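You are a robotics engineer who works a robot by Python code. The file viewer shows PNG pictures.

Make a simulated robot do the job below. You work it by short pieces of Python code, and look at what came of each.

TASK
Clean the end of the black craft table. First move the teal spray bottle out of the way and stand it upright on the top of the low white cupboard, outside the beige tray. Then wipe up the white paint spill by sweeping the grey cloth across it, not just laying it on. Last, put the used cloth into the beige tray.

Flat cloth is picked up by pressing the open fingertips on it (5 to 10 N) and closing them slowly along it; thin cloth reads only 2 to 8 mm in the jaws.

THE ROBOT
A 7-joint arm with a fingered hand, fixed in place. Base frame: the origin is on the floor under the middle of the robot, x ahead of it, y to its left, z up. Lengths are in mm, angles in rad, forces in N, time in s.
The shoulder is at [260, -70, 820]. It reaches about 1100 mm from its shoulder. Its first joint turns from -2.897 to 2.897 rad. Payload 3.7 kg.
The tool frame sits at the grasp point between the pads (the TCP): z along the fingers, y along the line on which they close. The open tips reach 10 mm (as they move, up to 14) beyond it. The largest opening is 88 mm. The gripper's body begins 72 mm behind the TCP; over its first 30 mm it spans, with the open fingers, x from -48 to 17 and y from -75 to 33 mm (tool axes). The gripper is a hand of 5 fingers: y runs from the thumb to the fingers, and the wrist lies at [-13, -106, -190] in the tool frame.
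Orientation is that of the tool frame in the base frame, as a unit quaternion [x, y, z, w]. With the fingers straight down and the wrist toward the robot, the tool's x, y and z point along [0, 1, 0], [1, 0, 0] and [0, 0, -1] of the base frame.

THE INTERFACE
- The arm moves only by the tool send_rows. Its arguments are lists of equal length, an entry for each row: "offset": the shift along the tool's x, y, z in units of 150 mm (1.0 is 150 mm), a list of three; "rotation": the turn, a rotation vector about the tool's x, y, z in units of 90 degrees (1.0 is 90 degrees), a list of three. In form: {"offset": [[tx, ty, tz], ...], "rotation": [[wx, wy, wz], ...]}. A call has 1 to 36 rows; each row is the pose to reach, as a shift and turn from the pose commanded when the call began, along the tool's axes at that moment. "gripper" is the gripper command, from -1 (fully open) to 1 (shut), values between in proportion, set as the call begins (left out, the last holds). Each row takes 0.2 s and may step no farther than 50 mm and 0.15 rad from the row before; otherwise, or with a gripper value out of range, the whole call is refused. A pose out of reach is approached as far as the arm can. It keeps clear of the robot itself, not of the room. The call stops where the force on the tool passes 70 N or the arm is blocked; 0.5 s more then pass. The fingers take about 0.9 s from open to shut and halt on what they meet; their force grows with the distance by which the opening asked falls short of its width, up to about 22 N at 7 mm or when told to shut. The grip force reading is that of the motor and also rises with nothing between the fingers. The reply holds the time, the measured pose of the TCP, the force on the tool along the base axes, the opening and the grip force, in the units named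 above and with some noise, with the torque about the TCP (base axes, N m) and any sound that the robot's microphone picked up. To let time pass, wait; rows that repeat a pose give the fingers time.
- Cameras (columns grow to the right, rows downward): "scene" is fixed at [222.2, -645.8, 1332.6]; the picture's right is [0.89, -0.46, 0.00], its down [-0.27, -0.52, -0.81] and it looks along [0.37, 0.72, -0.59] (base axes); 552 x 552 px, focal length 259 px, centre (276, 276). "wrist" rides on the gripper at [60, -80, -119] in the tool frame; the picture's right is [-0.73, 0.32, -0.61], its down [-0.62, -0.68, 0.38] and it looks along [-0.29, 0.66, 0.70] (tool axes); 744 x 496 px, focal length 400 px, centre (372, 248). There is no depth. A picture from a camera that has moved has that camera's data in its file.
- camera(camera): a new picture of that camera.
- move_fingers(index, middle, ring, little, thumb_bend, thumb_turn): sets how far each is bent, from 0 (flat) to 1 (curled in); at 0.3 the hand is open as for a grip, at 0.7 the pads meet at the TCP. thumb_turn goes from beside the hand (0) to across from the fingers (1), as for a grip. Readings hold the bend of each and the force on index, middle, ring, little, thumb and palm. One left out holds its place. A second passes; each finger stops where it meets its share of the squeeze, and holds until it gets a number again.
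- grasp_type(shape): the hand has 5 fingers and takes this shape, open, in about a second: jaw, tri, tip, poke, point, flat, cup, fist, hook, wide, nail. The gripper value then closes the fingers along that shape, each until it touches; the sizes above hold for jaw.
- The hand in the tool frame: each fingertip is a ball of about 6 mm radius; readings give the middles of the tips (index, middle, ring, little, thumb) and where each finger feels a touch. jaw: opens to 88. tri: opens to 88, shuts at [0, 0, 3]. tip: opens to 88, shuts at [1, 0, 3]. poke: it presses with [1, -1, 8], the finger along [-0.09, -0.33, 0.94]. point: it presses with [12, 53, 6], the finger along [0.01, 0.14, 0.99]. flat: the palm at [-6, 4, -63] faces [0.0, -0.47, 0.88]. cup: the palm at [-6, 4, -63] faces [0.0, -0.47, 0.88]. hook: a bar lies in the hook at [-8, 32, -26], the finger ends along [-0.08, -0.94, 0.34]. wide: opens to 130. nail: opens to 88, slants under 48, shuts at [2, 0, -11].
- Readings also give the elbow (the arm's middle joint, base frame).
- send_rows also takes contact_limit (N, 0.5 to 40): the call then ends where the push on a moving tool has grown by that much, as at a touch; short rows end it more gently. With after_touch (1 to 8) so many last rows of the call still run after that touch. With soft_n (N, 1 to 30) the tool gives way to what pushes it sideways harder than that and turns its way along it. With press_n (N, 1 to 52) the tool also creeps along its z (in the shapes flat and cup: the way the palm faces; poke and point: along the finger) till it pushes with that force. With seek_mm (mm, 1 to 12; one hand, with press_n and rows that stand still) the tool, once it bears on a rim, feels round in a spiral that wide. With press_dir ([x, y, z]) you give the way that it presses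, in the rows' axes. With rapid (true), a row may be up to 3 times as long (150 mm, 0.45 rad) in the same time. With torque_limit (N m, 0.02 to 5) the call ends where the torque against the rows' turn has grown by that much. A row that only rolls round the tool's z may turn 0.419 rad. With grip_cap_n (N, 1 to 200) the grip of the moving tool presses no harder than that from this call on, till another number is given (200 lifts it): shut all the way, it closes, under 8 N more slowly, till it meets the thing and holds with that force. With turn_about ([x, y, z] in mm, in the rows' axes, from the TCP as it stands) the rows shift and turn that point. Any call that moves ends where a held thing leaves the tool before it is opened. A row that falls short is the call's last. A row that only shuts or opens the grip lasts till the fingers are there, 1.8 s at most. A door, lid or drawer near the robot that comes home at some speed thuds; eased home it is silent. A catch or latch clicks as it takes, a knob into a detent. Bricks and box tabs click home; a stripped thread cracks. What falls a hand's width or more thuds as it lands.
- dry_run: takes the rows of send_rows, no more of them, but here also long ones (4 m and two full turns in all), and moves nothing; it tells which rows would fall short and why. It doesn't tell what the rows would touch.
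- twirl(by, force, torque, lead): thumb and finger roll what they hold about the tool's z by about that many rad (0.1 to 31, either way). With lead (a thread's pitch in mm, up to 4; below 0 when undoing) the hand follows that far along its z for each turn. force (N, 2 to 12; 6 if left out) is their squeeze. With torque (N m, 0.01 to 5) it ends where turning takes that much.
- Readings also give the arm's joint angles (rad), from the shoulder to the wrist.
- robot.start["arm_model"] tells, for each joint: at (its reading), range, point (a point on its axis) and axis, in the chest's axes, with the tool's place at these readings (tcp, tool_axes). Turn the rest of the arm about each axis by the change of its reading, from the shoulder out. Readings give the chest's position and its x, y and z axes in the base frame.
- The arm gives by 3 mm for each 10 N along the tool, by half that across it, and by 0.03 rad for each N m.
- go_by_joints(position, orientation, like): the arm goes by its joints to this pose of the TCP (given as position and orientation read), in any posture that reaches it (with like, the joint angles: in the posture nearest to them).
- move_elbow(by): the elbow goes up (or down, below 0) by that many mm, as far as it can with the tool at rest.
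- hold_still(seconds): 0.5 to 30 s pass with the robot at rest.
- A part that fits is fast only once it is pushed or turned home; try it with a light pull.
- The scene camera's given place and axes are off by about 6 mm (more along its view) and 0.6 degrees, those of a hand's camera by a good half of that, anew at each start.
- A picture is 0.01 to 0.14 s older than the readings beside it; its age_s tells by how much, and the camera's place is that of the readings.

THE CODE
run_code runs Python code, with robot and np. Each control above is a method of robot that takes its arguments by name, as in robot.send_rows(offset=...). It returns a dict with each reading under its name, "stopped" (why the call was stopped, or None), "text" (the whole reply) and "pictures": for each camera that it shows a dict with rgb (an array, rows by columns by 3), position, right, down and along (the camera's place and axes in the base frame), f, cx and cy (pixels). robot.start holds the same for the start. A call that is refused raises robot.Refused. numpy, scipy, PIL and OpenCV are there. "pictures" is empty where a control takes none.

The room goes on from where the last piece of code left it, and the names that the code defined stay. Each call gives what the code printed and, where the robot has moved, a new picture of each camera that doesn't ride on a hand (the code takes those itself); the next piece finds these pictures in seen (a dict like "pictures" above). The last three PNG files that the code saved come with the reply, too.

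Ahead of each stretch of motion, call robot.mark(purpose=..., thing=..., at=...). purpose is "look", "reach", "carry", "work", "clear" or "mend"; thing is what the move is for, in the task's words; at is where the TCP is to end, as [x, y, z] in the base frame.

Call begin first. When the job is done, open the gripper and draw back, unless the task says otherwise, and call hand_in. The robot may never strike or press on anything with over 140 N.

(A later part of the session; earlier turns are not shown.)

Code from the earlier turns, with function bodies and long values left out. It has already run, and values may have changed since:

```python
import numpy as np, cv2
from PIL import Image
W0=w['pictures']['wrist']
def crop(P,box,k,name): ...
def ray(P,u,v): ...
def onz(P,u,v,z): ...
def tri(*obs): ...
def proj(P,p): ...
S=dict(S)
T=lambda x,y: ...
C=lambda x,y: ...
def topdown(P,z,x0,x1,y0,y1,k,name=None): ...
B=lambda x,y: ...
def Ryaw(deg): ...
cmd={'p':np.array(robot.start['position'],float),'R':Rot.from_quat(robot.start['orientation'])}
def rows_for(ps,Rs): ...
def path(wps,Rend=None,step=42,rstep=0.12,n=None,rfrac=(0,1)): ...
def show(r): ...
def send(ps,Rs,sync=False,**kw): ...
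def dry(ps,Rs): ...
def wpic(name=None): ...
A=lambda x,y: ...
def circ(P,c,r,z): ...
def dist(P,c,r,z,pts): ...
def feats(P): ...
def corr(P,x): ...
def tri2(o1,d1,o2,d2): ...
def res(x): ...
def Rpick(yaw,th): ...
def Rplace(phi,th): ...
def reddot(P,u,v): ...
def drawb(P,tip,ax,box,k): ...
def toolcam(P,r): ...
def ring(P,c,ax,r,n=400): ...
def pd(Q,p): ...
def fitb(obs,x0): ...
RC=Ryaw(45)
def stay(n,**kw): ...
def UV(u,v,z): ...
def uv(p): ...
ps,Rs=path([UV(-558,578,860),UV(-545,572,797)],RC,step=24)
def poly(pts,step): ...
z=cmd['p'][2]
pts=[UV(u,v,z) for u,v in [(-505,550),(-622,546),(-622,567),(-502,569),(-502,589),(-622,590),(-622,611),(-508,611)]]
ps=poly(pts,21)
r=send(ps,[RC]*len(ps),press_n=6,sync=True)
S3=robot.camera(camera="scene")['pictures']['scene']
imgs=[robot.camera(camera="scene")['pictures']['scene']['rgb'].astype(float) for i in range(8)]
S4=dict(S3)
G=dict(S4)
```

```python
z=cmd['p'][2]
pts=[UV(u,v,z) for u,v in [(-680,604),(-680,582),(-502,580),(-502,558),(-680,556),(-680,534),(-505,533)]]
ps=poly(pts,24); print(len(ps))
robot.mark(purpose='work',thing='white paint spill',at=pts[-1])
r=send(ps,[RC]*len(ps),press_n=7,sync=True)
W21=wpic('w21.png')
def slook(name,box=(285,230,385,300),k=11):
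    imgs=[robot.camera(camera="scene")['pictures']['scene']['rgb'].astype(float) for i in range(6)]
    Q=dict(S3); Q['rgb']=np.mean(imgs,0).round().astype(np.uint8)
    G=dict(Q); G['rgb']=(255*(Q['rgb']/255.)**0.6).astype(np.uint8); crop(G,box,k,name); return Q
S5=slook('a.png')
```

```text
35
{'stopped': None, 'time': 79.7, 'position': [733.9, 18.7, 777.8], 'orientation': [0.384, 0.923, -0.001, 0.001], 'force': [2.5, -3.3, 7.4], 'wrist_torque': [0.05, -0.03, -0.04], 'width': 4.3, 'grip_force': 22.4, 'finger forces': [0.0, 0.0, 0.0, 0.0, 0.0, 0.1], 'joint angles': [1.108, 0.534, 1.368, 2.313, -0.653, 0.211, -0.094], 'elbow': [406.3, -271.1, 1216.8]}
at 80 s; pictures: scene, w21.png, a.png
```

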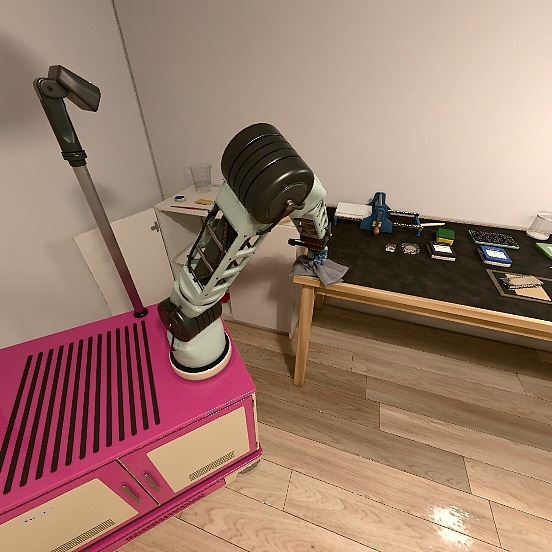

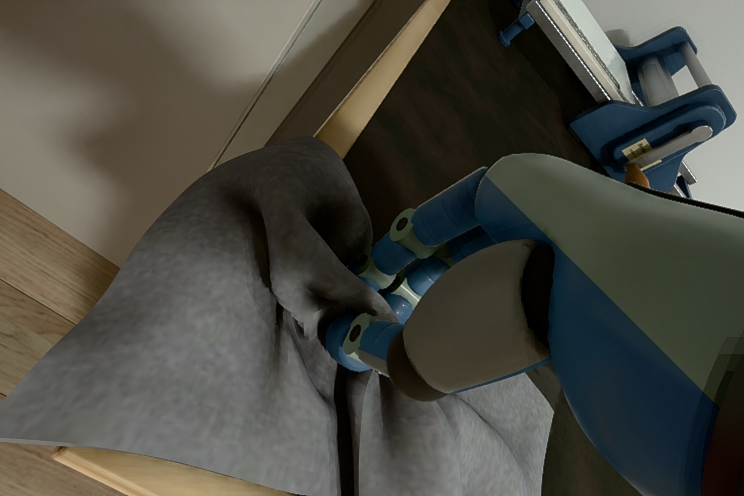

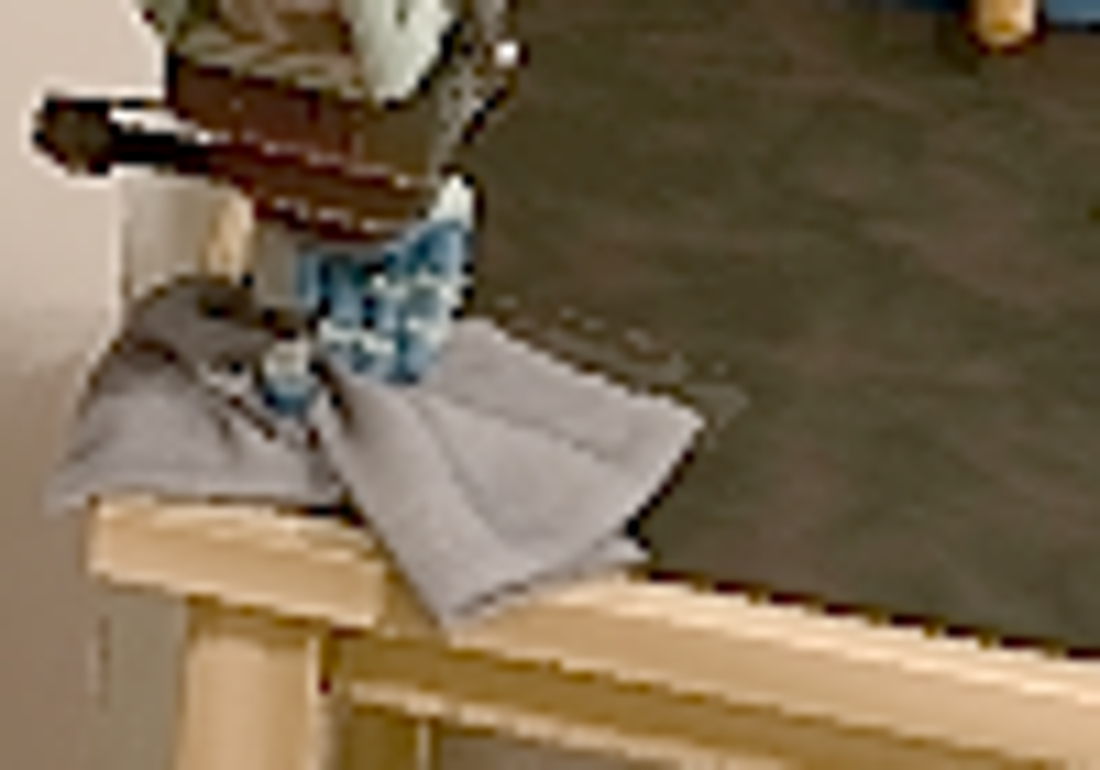

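```python
robot.mark(purpose='carry',thing='grey cloth',at=UV(-545,630,950))
ps,Rs=path([UV(-515,555,860),UV(-545,630,950)],RC,step=30); print(len(ps))
r=send(ps,Rs)
W22=wpic('w22.png')
S6=slook('a.png')
G=dict(W22); G['rgb']=(255*(W22['rgb']/255.)**0.6).astype(np.uint8); topdown(G,763,650,950,-130,170,3.2,'b.png')
```

```text
9
{'stopped': None, 'time': 81.9, 'position': [830.1, 61.9, 948.4], 'orientation': [0.382, 0.924, -0.003, -0.001], 'force': [0.8, -0.1, 0.2], 'wrist_torque': [-0.01, 0.02, -0.02], 'width': 4.3, 'grip_force': 21.7, 'finger forces': [0.0, 0.1, 0.0, 0.0, 0.0, 0.0], 'joint angles': [1.0, 0.586, 1.538, 1.848, -0.525, 0.686, -0.134], 'elbow': [436.5, -267.4, 1210.5]}
at 84 s; pictures: scene, w22.png, a.png, b.png
```

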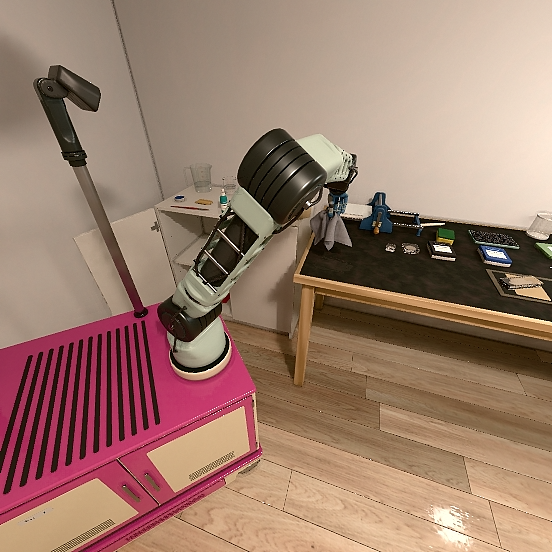

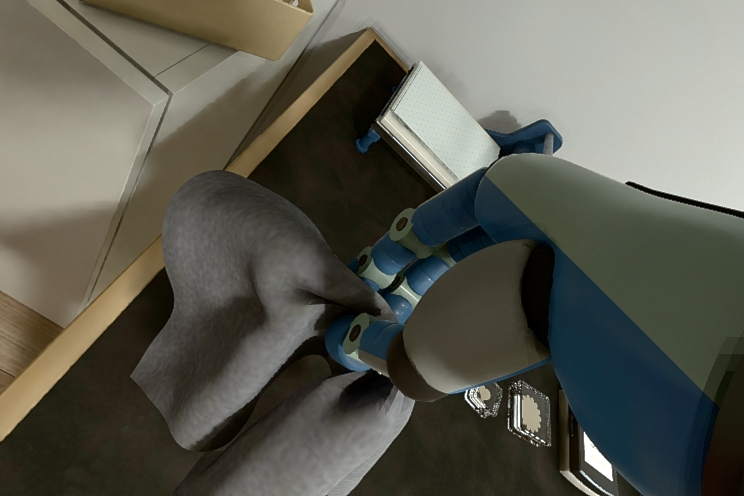

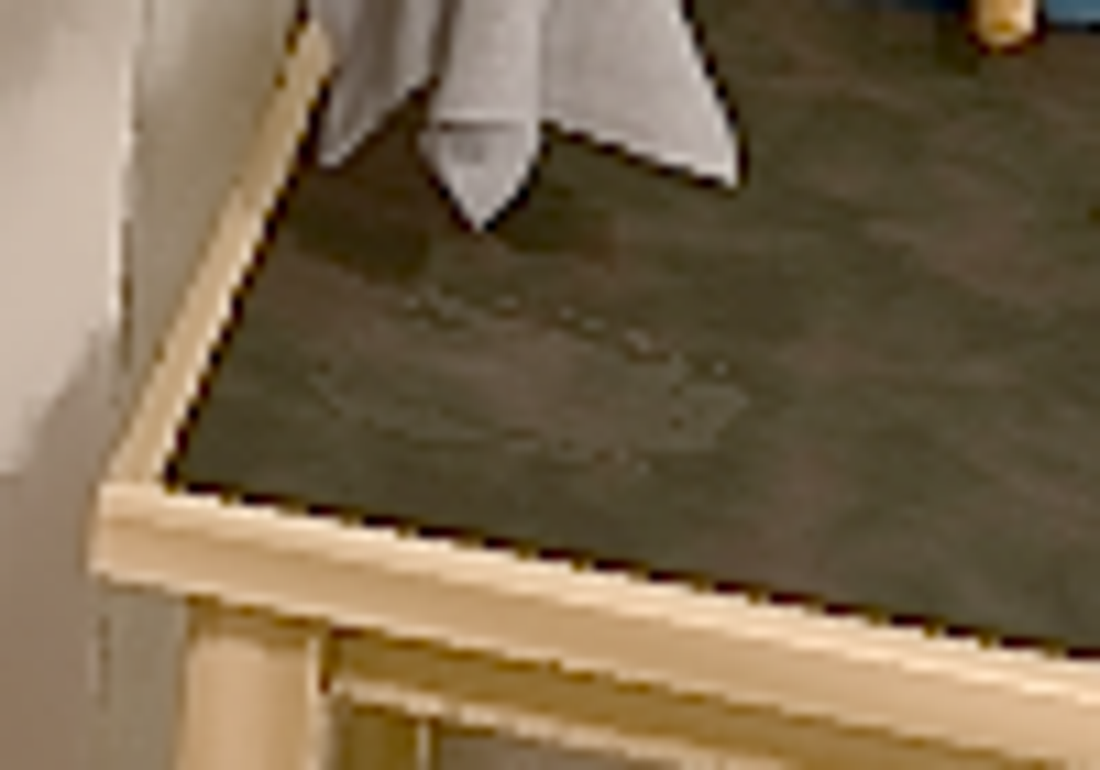

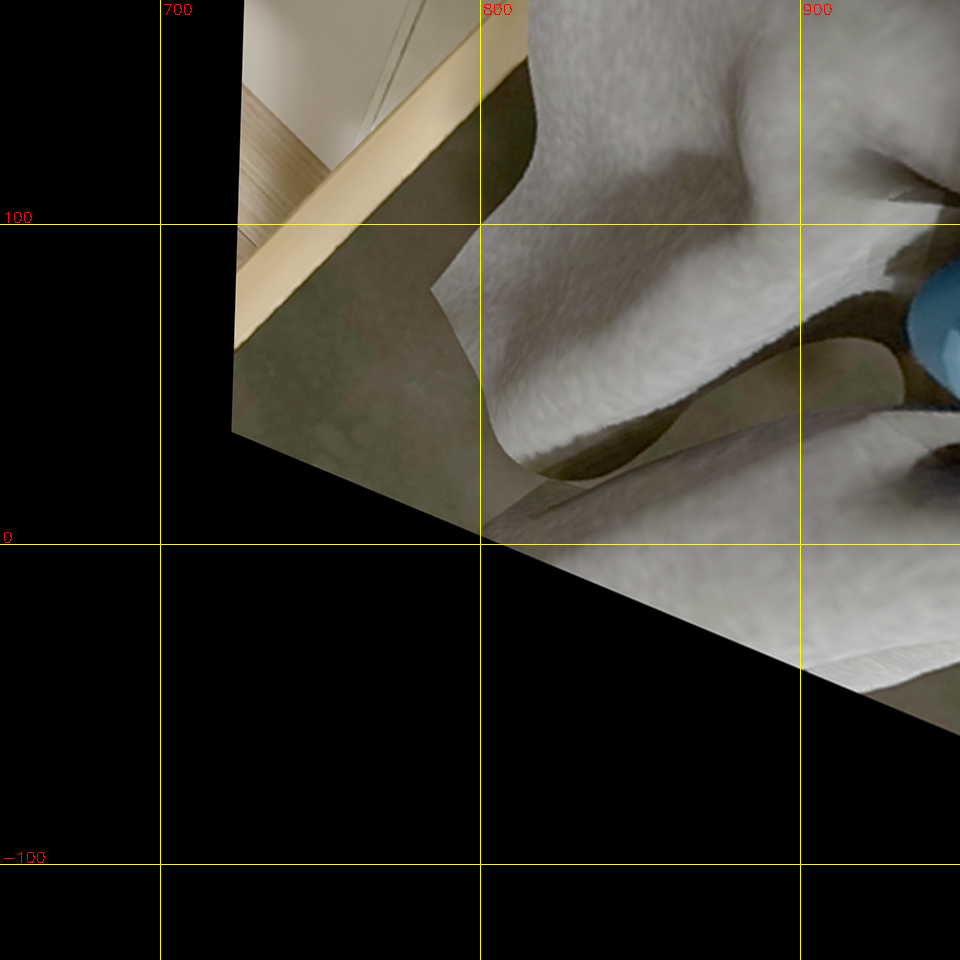

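```python
def lin(a): return (a/255.)**2.2
box2=(305,250,365,282)
a0=S['rgb'].astype(float); a6=S6['rgb'].astype(float); a3=S4['rgb'].astype(float)
D=(a6-a0).mean(2)
np.set_printoptions(linewidth=250)
print(a6.mean(2)[256:276,310:356:2].round().astype(int))
print(D[260:276,338:358].round().astype(int))
print((a3-a0).mean(2)[260:276,338:358].round().astype(int))
crop(S6,(285,230,385,300),11,'a.png')
Image.fromarray(np.clip((W22['rgb'][300:496,0:260].astype(float)-15)*5,0,255).astype(np.uint8)).resize((1040,784),Image.BICUBIC).save('b.png')
```

```text
[[26 26 23 27 28 27 21 32 17 21 19 19 24 24 23 27 25 23 23 21 22 22 22]
 [25 25 26 26 26 25 40 32 34 17 30 21 19 21 22 23 22 20 24 23 21 21 22]
 [27 26 27 30 30 22 17 15 30 34 18 23 23 36 19 20 20 23 24 23 25 22 22]
 [23 26 27 31 30 33 30 20 18 35 38 35 22 16 35 22 20 23 26 23 20 21 21]
 [25 25 28 30 32 35 29 30 34 29 35 33 34 32 18 24 43 25 29 26 25 23 21]
 [22 29 33 28 34 35 32 33 28 30 35 39 41 39 38 28 24 32 27 28 26 25 28]
 [22 24 26 32 31 32 35 37 39 38 37 38 38 37 31 35 18 22 38 21 21 25 27]
 [20 21 17 29 26 31 29 34 41 44 43 38 38 38 30 31 34 35 39 18 41 22 25]
 [22 20 31 25 27 28 30 28 33 37 40 42 37 35 30 31 33 34 38 25 22 22 26]
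 [22 21 32 24 28 27 31 28 29 34 40 40 37 34 34 31 34 34 22 38 40 28 22]
 [27 26 23 34 30 29 25 27 29 32 37 41 37 32 31 36 38 34 34 33 34 41 26]
 [27 32 27 34 32 31 32 32 25 30 35 37 35 38 36 35 34 34 38 28 36 27 23]
 [21 26 28 30 22 33 31 32 29 25 33 38 39 33 38 37 36 34 22 34 38 27 29]
 [23 25 28 29 26 20 30 33 33 34 26 23 34 36 39 39 35 34 37 33 24 27 32]
 [25 24 27 28 25 24 21 21 22 24 28 38 29 24 36 34 30 36 39 36 27 25 26]
 [24 22 23 28 25 24 25 27 26 27 28 28 24 34 35 27 29 24 25 23 22 26 31]
 [26 25 27 26 25 22 21 24 26 26 29 26 21 21 25 31 29 21 25 25 22 24 30]
 [31 28 25 26 25 23 22 20 23 24 30 25 24 26 30 29 32 26 22 22 24 27 31]
 [27 28 27 21 25 22 23 23 22 25 23 26 22 25 30 27 26 25 25 26 23 24 30]
 [ 9 20 27 24 25 23 22 23 23 24 22 27 23 24 27 27 27 25 28 28 25 29 29]]
[[  -2   -4   -2   -1   16   12   -3   -1   -1    0    0    0    0    0    0    0   -1    1    1    2]
 [  36   11    4   -4   -4   17    4    2   -3   -2    2    0    0    0   -1    1    1   -1    1    4]
 [ -43   31   18   10   -4   -4   -3   -4   15   -2   -1    0   -2    0    2    0    0    1    3    3]
 [-193   18   26   14   13   14   12   13   14   10   -1   -2   18    0    2    1    1    1    4    4]
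 [-223  -88  -39   18    9    8    8    9    9   -1   -2   -2   -1   -1   -1    1    1    2    3    5]
 [-221  -82  -29   15    8    7    9    8   -3   10   12   11   11   14    4    0    1    4    5    5]
 [ -57  -42   26    8   10   10    9    7    9    8   11   11    9   10   15    2    3    3    4    5]
 [  33   24   12    5    8    7   10   11   10    9    3    8   11   11    3    1    3    2    8    8]
 [  10   11    9    9    9    8    7    5   -4    9   10   11   13    1    2    3    4    5    6    6]
 [   6    5    9    6    9   11    9   10   10   12    8   11    0    0    2    2    4    3    9    8]
 [   6    6    2    3    2    7    9    9   12   12   10   10    4    1    0    2    3    6    8   10]
 [   9   -3   -2   10   -2   -1   -2   -1   -1    0   -2    0    1    1    2    3    4    2    6   16]
 [  -4    0    0   -1   -3   11    0    0    0    0    1    0    1    0    0    1    1    5    8   21]
 [  -2   -1   -1   -1    0   -2    1    0    0    1   -1    0    2   -1   -1    2    4    4    7   27]
 [   0    1   -1    1    0    0   -1   -2    1    0    0    0   -1    2    1    3    4    7    9   30]
 [  -2    2    0    0    0    0    0   -1   -1    0    1    0    0    1    1    2    3    4    8   29]]
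[[  88   83   84   84   84   86   80   83   89   96  109  147   28   -5   -1    0   -1    1    0    2]
 [ 126   98   73   86   92   70   69   83   92   96  120   35  -19   -2    0    1    2   -1    2    3]
 [  56  130  107   65   64   72   88   96  102  121   58  -20   -9    0    1    0    1    1    3    3]
 [ -96  115  122  109   96   96   99  105  122   40  -19   -6   33    0    0    1    1    1    4    4]
 [-138    6   57  119  107   96  103  122   51  -19   32  -16  -11   -7   -3    2    1    2    4    5]
 [-137    9   72  119  111  120   93    8  -10   24   18  160   21   28   11   -3    1    3    4    6]
 [  35   57  124  115  135   70    5   12   22   23   22   19   23   31   34    2    2    3    4    5]
 [ 126  120  121  101   -7   -2   19   28   27   26    8   23   27   28    7   -2    3    2    8    8]
 [ 103   92   66  -10   15   24   20   10  -11   19   26   21   26    1   -2    2    4    5    6    6]
 [  64   50   81   66    2   25   26   28   23   31   17  131    3   -3    3    2    3    2    9    8]
 [  68   94  108  123   69    1   23   26   35   30   22   72    1   -3    2    1    3    6    9   10]
 [  72   72   60   40   27  -20  -10   -2   -2   -8  -10   -8   -4    1    2    3    3    2    9   15]
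 [ -25  -23  -23  -20  -15   64   -7   -1   -3   -1    1    0    1    0    1    1    3    6    9   20]
 [  -3   -7   -5   -5   -5   -6   -3   -2    0    1    0    0    1    0   -1    2    3    3    6   27]
 [  -3   -2   -2    0    1   -2   -1   -1    0    0    0   -1   -1    2    1    2    3    5    8   30]
 [  -2   -2   -1   -1   -2   -1    0   -1    0    1    0    1   -1    0    1    1    4    4    8   29]]
at 84 s; pictures: a.png, b.png
```

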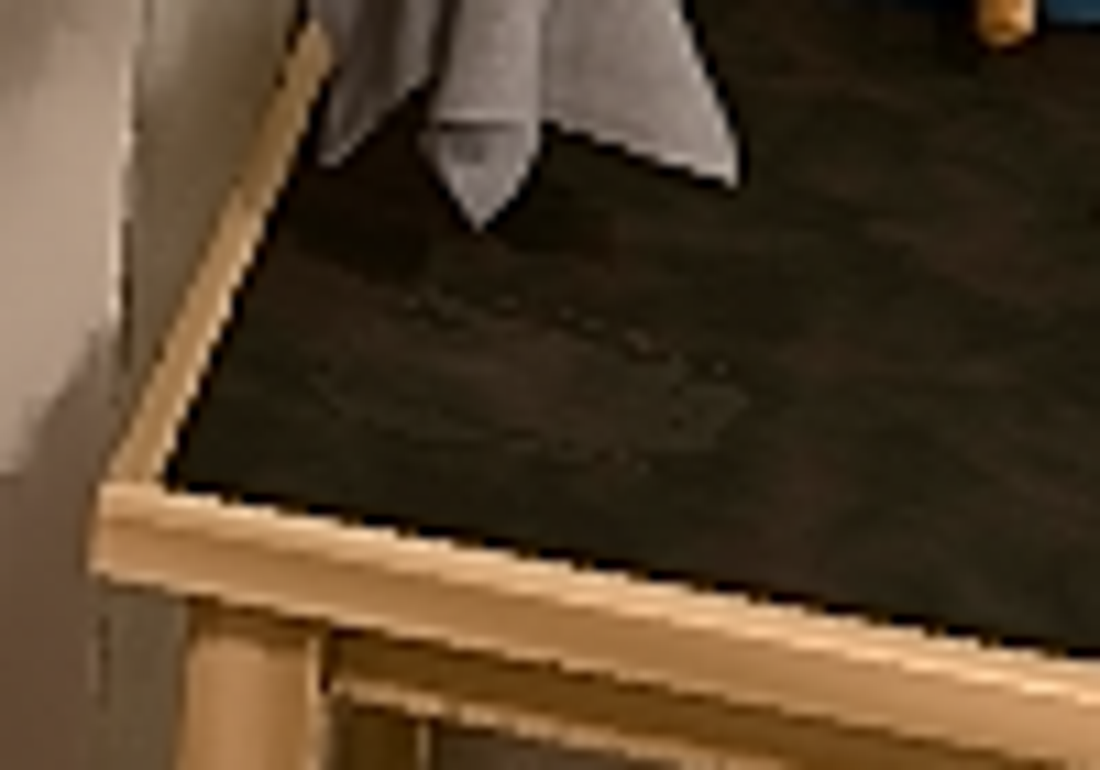

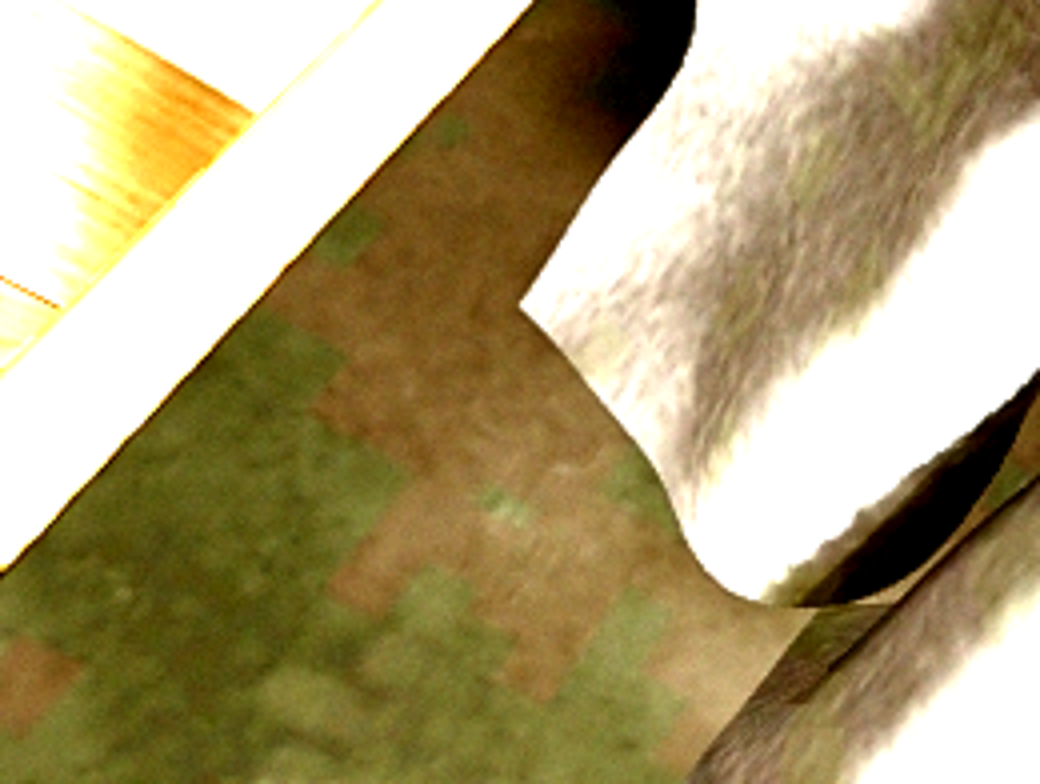

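```python
for p in [(310,385),(410,295),(560,310),(650,345),(750,405),(640,465),(400,430)]:
    print(uv(onz(S6,285+p[0]/11,230+p[1]/11,763))-[10,10])
robot.mark(purpose='work',thing='white paint spill',at=UV(-505,622,778))
ps,Rs=path([UV(-530,580,860),UV(-520,548,797)],RC,step=28); r=send(ps,Rs)
ps=[UV(-520,545,z) for z in np.arange(793,766,-3.)]
r=send(ps,[RC]*len(ps),contact_limit=4)
z=cmd['p'][2]
pts=[UV(u,v,z) for u,v in [(-672,545),(-672,566),(-503,566),(-503,588),(-672,588),(-672,612),(-503,616)]]
ps=poly(pts,22); print(len(ps))
if r['stopped']:
    r=send(ps,[RC]*len(ps),press_n=8,sync=True)
W23=wpic('w23.png')
S7=slook('a.png')
```

```text
[-503.5  551.6]
[-527.6  623.9]
[-583.1  630.4]
[-617.8  616.1]
[-655.8  586.8]
[-622.3  537. ]
[-539.3  532.9]
{'stopped': None, 'time': 85.9, 'position': [753.8, 21.8, 793.7], 'orientation': [0.382, 0.924, -0.003, -0.001], 'force': [0.2, -0.2, 1.9], 'wrist_torque': [0.07, -0.04, -0.06], 'width': 4.3, 'grip_force': 22.7, 'finger forces': [0.0, 0.0, 0.0, 0.0, 0.0, 0.1], 'joint angles': [1.094, 0.559, 1.386, 2.246, -0.627, 0.279, -0.12], 'elbow': [415.1, -275.3, 1211.5]}
{'stopped': "stopped in row 5: the force on the tool changed by as much as was asked; the commanded pose now lies on the row's line, as far along as the tool got", 'time': 87.4, 'position': [751.4, 19.1, 788.3], 'orientation': [0.382, 0.924, -0.003, -0.001], 'force': [0.8, 0.6, 3.6], 'wrist_torque': [0.01, -0.02, -0.03], 'width': 4.3, 'grip_force': 21.8, 'finger forces': [0.0, 0.1, 0.0, 0.1, 0.1, 0.0], 'joint angles': [1.087, 0.557, 1.37, 2.257, -0.632, 0.264, -0.122], 'elbow': [414.9, -276.7, 1212.5]}
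37
Traceback (most recent call last):
  File "code34", line 12, in <module>
    r=send(ps,[RC]*len(ps),press_n=8,sync=True)
  File "code4", line 37, in send
    off,rot=rows_for(ps,Rs); r=robot.send_rows(offset=off,rotation=rot,**kw)
                               ~~~~~~~~~~~~~~~^^^^^^^^^^^^^^^^^^^^^^^^^^^^^^
Refused: offset must be a list of 1 to 36 entries
at 87 s; pictures: scene
```

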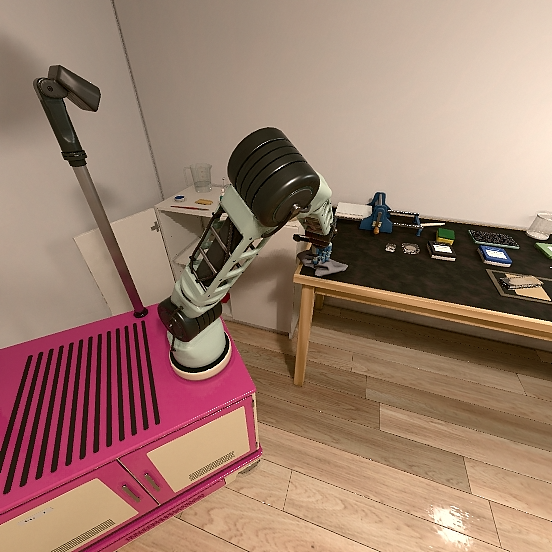

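```python
pts=[UV(u,v,z) for u,v in [(-672,545),(-672,568),(-503,568),(-503,591),(-672,591),(-672,615),(-503,620)]]
ps=poly(pts,25); print(len(ps))
r=send(ps,[RC]*len(ps),press_n=8,sync=True)
robot.mark(purpose='carry',thing='grey cloth',at=[820,520,850])
ps,Rs=path([UV(-505,630,870),UV(-480,680,1000)],RC,step=32); print(len(ps))
r=send(ps,Rs)
W23=wpic('w23.png')
S7=slook('a.png')
print((S7['rgb'].astype(float)-a0).mean(2)[260:276,338:358].round().astype(int))
```

```text
31
{'stopped': None, 'time': 94.0, 'position': [796.6, 80.6, 778.3], 'orientation': [0.383, 0.924, 0.002, 0.002], 'force': [2.4, -2.0, 7.7], 'wrist_torque': [-0.04, -0.07, -0.05], 'width': 4.7, 'grip_force': 22.1, 'finger forces': [0.1, 0.1, 0.1, 0.1, 0.0, 0.0], 'joint angles': [0.757, 0.531, 1.124, 2.143, -0.588, 0.211, -0.075], 'elbow': [468.2, -215.7, 1214.8]}
9
{'stopped': None, 'time': 96.9, 'position': [818.2, 141.8, 996.5], 'orientation': [0.382, 0.924, 0.001, -0.001], 'force': [0.7, -0.8, -0.1], 'wrist_torque': [-0.01, -0.01, -0.06], 'width': 4.2, 'grip_force': 21.1, 'finger forces': [0.0, 0.0, 0.1, 0.0, 0.1, 0.1], 'joint angles': [0.853, 0.45, 1.473, 1.761, -0.389, 0.71, -0.11], 'elbow': [428.6, -195.0, 1238.0]}
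[[   3   -1   -1    0    2    4    0   -1   -1    2    0   -1    0    1    0    0   -1    0    0    4]
 [  25    7    1    1   -1    2    2    0   -1   -1    3   -1   -1   -2   -1    1    2   -1    1    3]
 [ -52   20    7    2    0    1    1    0    4    1   -1    1    1    0    3    0    1    2    3    3]
 [-198   11   19    6    3    3    2    3    1    4    0    0    2    1    2    2    1    1    4    4]
 [-229  -95  -47   10    3    2    2    2    2    1    0    1    3    1    1    2    1    2    3    5]
 [-227  -89  -35   10    0    1    3    1    2    1    2    3    3    2    2    1    0    4    4    6]
 [ -63  -48   19    4    3    4    4    0    2    3    4    1    3    4    5    2    3    3    5    6]
 [  26   18    5    0    0   -1    2    3    2    3    3    1    2    2    3    3    3    2    8    7]
 [   3    3    3    3    1    3    1    0    2    3    1    3    2    2    2    3    4    5    6    6]
 [   0   -2    3   -1    1    2    3    2    3    5    1    1    1    2    3    2    2    5    8    8]
 [   1    1    1    1    2    1    0   -1    4    2    1    1    2    0    2    1    5    6    9   10]
 [   0    0    0    0    0    2    2    0    2    1    0    2    1    1    2    3    3    3   10   16]
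 [   0    0    0    0    1    2    0    1   -1    1    1    0    2    1    1    1    4    6    8   21]
 [  -1    0    1    0    0    1    1   -1    1    1    0    0    1    0   -1    2    3    4    6   27]
 [   0   -1    0    1   -1    0    0    1    1    0   -1    0    0    2    1    1    3    6    8   30]
 [  -2    0    0    1    0    0    0   -1   -1    1    0    1   -1    0    1    2    5    5    8   29]]
at 99 s; pictures: scene, w23.png, a.png
```

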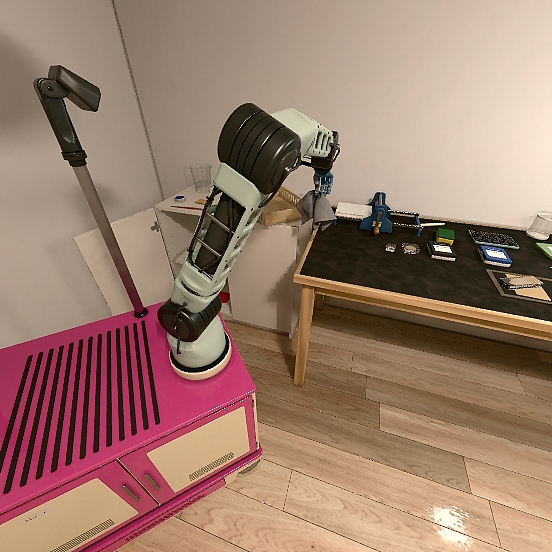

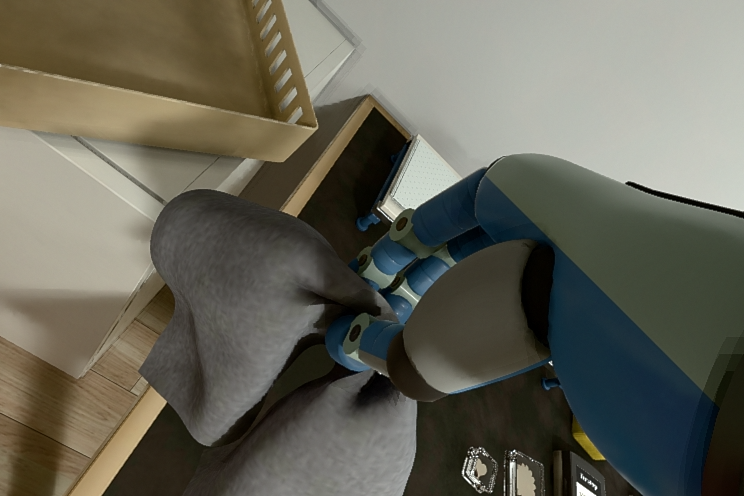

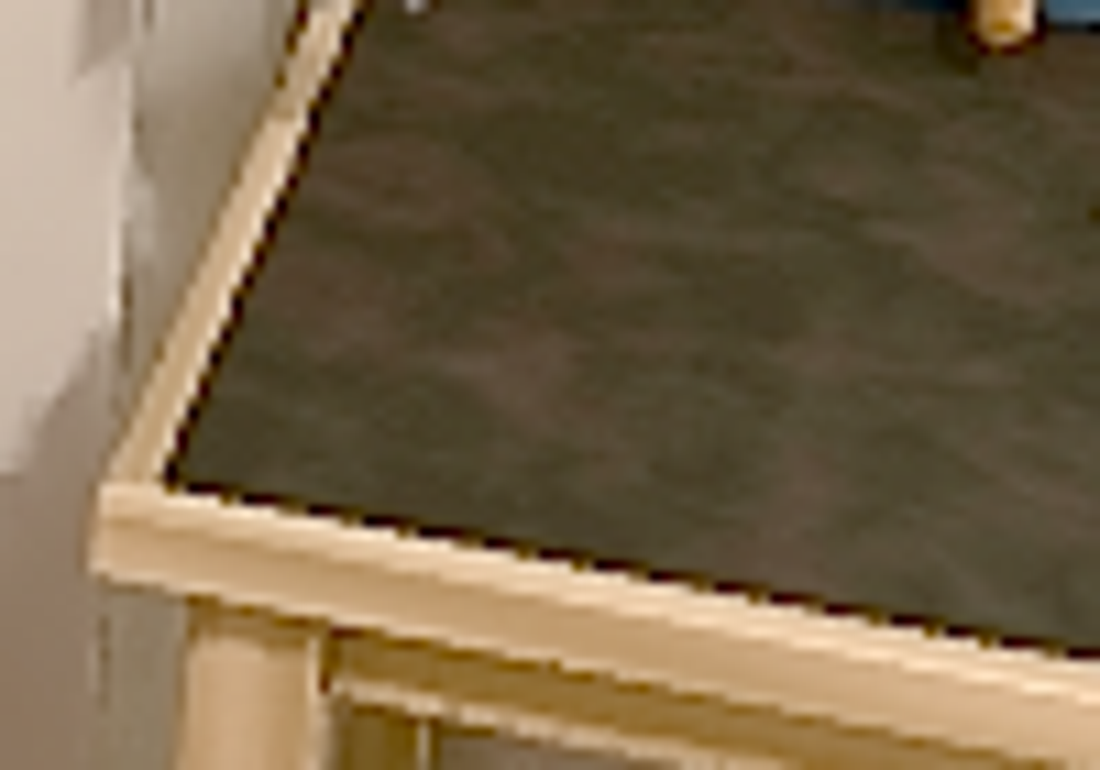

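```python
print(onz(W23,318,127,863).round(),onz(W23,0,66,863).round(),onz(W23,282,0,863).round(), tri((W23,318,127),(W0,325,12)))
ps,Rs=path([[818,260,1062],[820,430,1068],[820,515,1030]],RC,step=36); print(len(ps))
off,rot=rows_for(ps,Rs); d=robot.dry_run(offset=off,rotation=rot); print(d['text'])
r=send(ps,Rs)
W24=wpic('w24.png')
S8=slook('a.png',(200,140,340,250),8)
```

```text
[943. 348. 863.] [720. 347. 863.] [945. 510. 863.] (array([942.3, 347.5, 863.7]), [0.1, 0.1])
14
every row is in reach
fingertips at the last pose, as now bent (base frame): [[817.0, 530.0, 1024.0], [829.0, 517.0, 1024.0], [834.0, 502.0, 1027.0], [845.0, 494.0, 1038.0], [808.0, 514.0, 1027.0]]
{'stopped': None, 'time': 102.5, 'position': [817.0, 516.3, 1028.7], 'orientation': [0.383, 0.924, 0.001, 0.0], 'force': [0.6, 0.4, -1.3], 'wrist_torque': [0.01, -0.02, 0.01], 'width': 4.2, 'grip_force': 22.1, 'finger forces': [0.0, 0.0, 0.1, 0.1, 0.1, 0.0], 'joint angles': [-0.346, 0.709, 0.949, 1.035, -0.794, 1.025, 0.396], 'elbow': [554.0, 72.6, 1157.5]}
at 104 s; pictures: scene, w24.png, a.png
```

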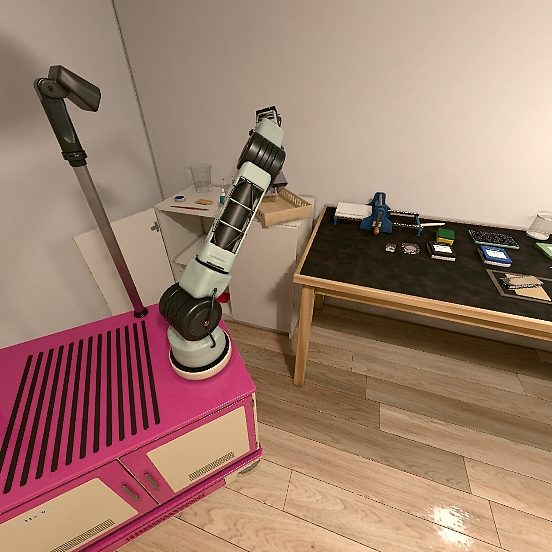

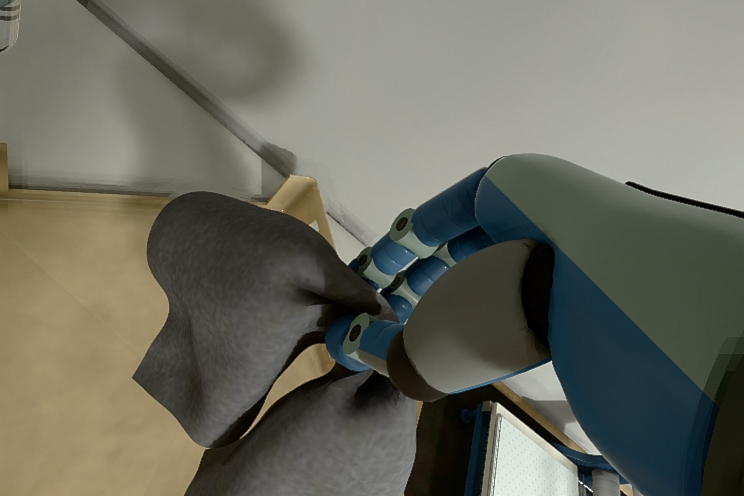

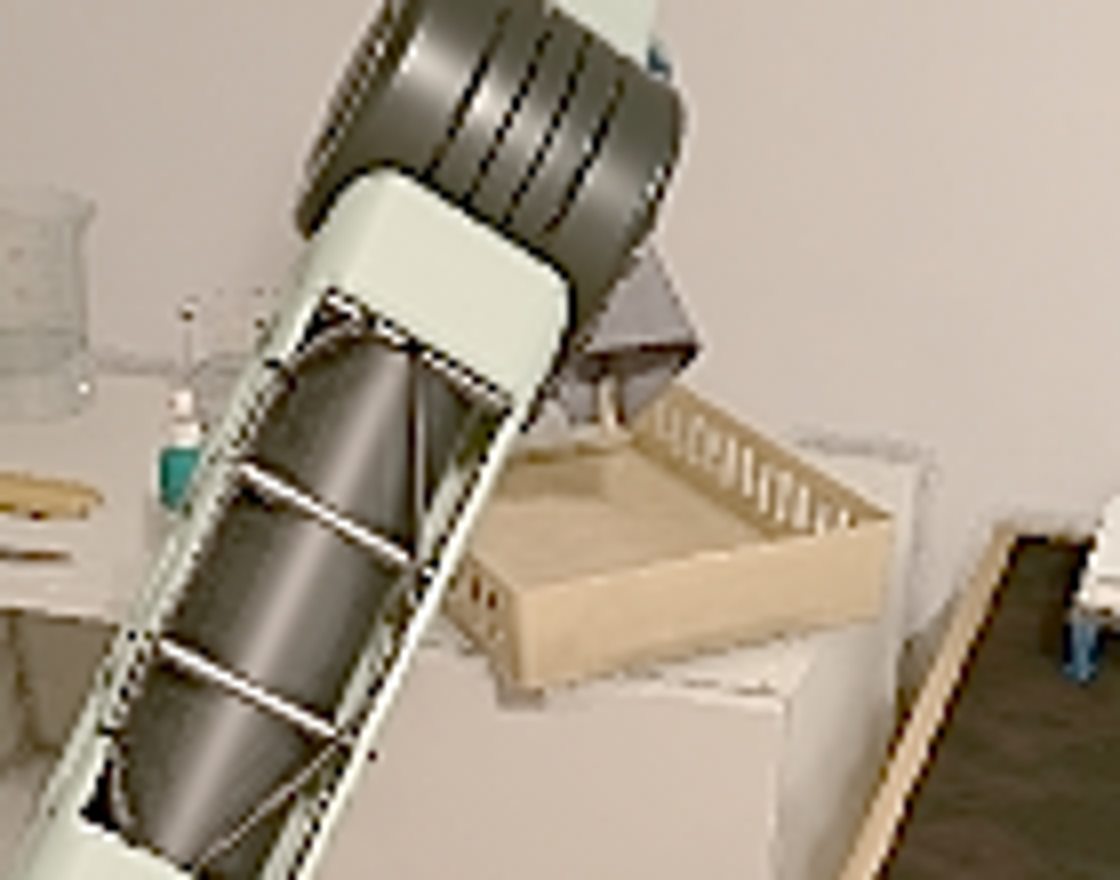

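```python
robot.mark(purpose='carry',thing='grey cloth',at=[820,512,845])
ps,Rs=path([[820,512,845]],RC,step=26); print(len(ps))
r=send(ps,Rs)
W25=wpic('w25.png')
S8=slook('a.png',(200,140,340,250),8)
```

```text
9
{'stopped': None, 'time': 106.0, 'position': [816.9, 513.6, 843.5], 'orientation': [0.382, 0.924, 0.001, -0.001], 'force': [0.0, -0.5, 0.0], 'wrist_torque': [0.01, 0.01, -0.04], 'width': 4.2, 'grip_force': 22.4, 'finger forces': [0.0, 0.1, 0.0, 0.0, 0.0, 0.0], 'joint angles': [-0.316, 0.759, 0.819, 1.389, -0.948, 0.658, 0.632], 'elbow': [576.9, 63.9, 1139.0]}
at 106 s; pictures: scene, w25.png, a.png
```

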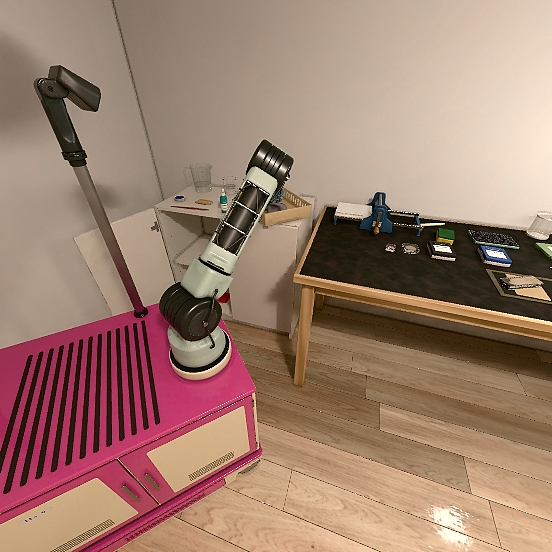

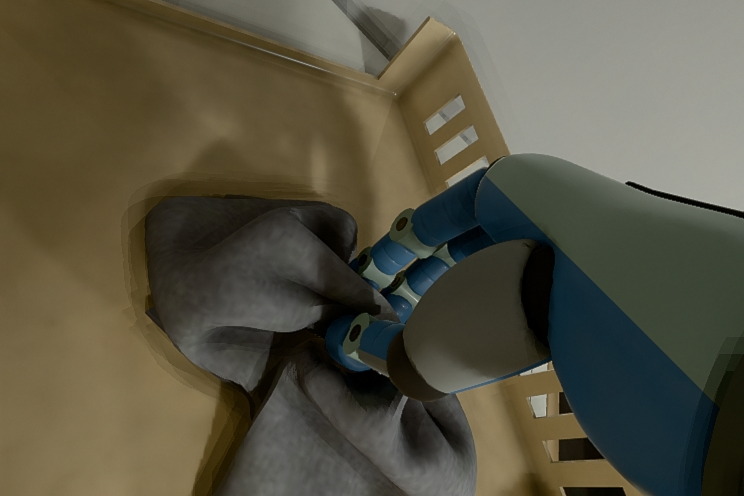

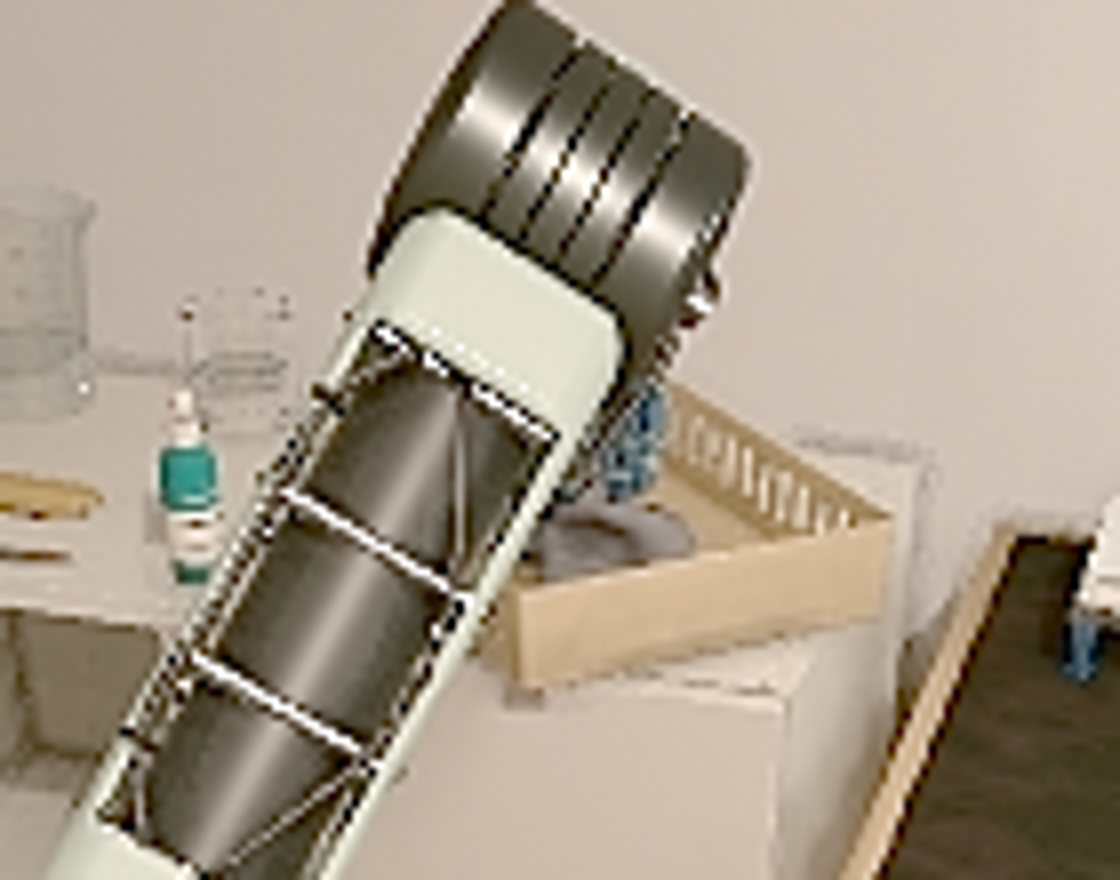

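```python
robot.mark(purpose='clear',thing='grey cloth',at=[730,385,1020])
r=send([cmd['p']],[RC],gripper=-1)
ps,Rs=path([[812,502,925],[730,385,1020]],RC,step=32); print(len(ps))
r=send(ps,Rs)
W26=wpic('w26.png')
S9=slook('a.png',(150,150,460,310),4)
```

```text
{'stopped': None, 'time': 107.1, 'position': [817.0, 513.4, 843.6], 'orientation': [0.382, 0.924, 0.001, -0.001], 'force': [0.5, 0.4, 0.0], 'wrist_torque': [-0.03, -0.01, -0.02], 'width': 80.9, 'grip_force': 0.0, 'finger forces': [0.0, 0.0, 0.1, 0.1, 0.1, 0.0], 'joint angles': [-0.314, 0.759, 0.819, 1.389, -0.948, 0.658, 0.63], 'elbow': [574.1, 65.0, 1137.5]}
10
{'stopped': None, 'time': 109.9, 'position': [726.7, 386.9, 1018.7], 'orientation': [0.382, 0.924, 0.001, -0.001], 'force': [0.5, -0.5, -0.2], 'wrist_torque': [-0.01, 0.01, -0.01], 'width': 80.6, 'grip_force': 0.0, 'finger forces': [0.0, 0.0, 0.0, 0.0, 0.0, 0.0], 'joint angles': [0.12, 0.374, 1.15, 1.611, -0.59, 0.77, 0.407], 'elbow': [451.1, -55.0, 1250.5]}
at 112 s; pictures: scene, w26.png, a.png
```

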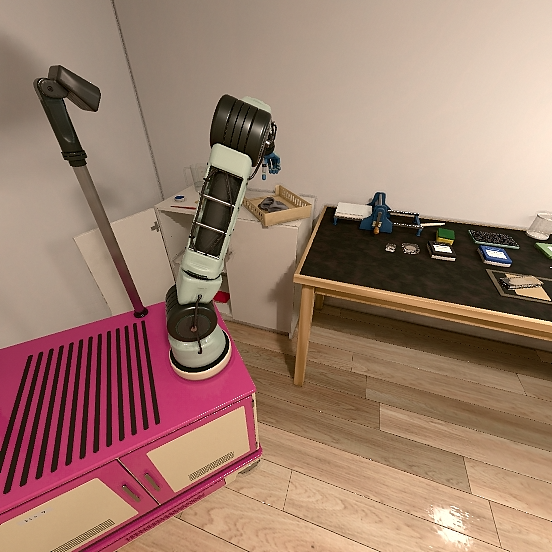

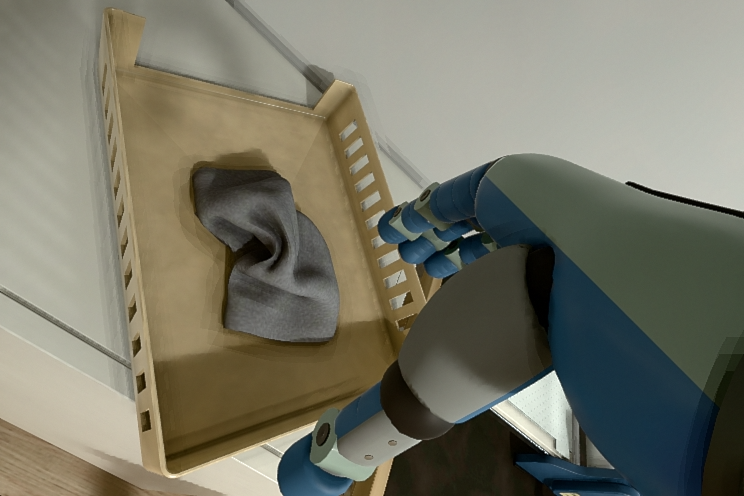

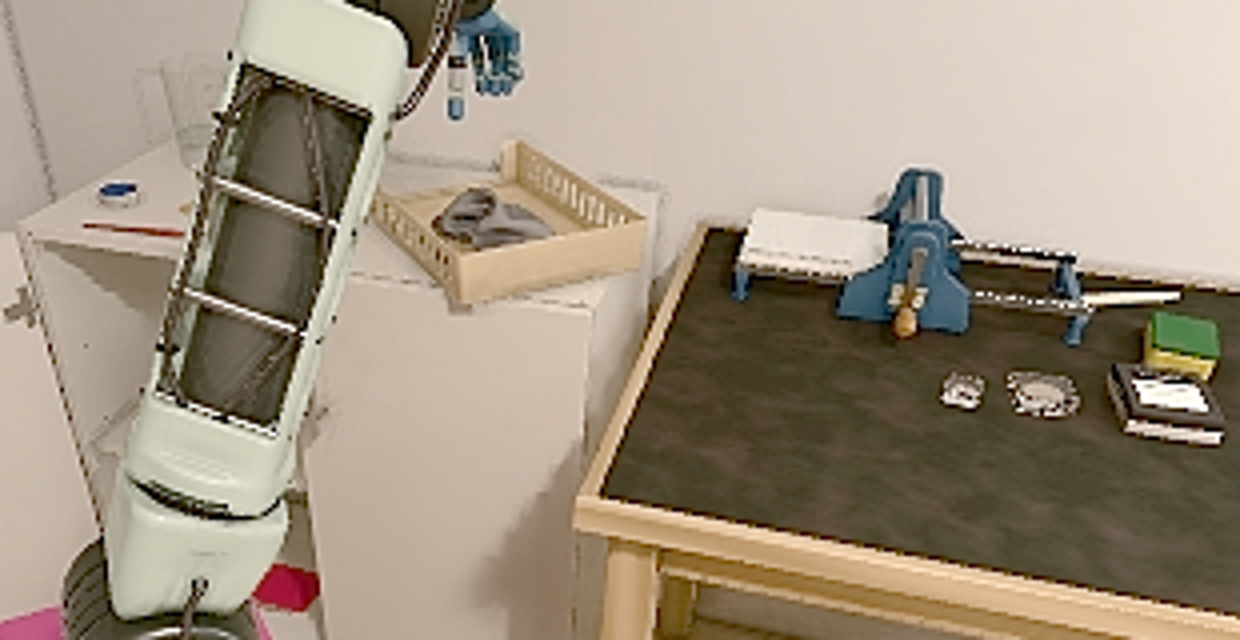

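Request:
hand_in()

```text
Handed in.
```

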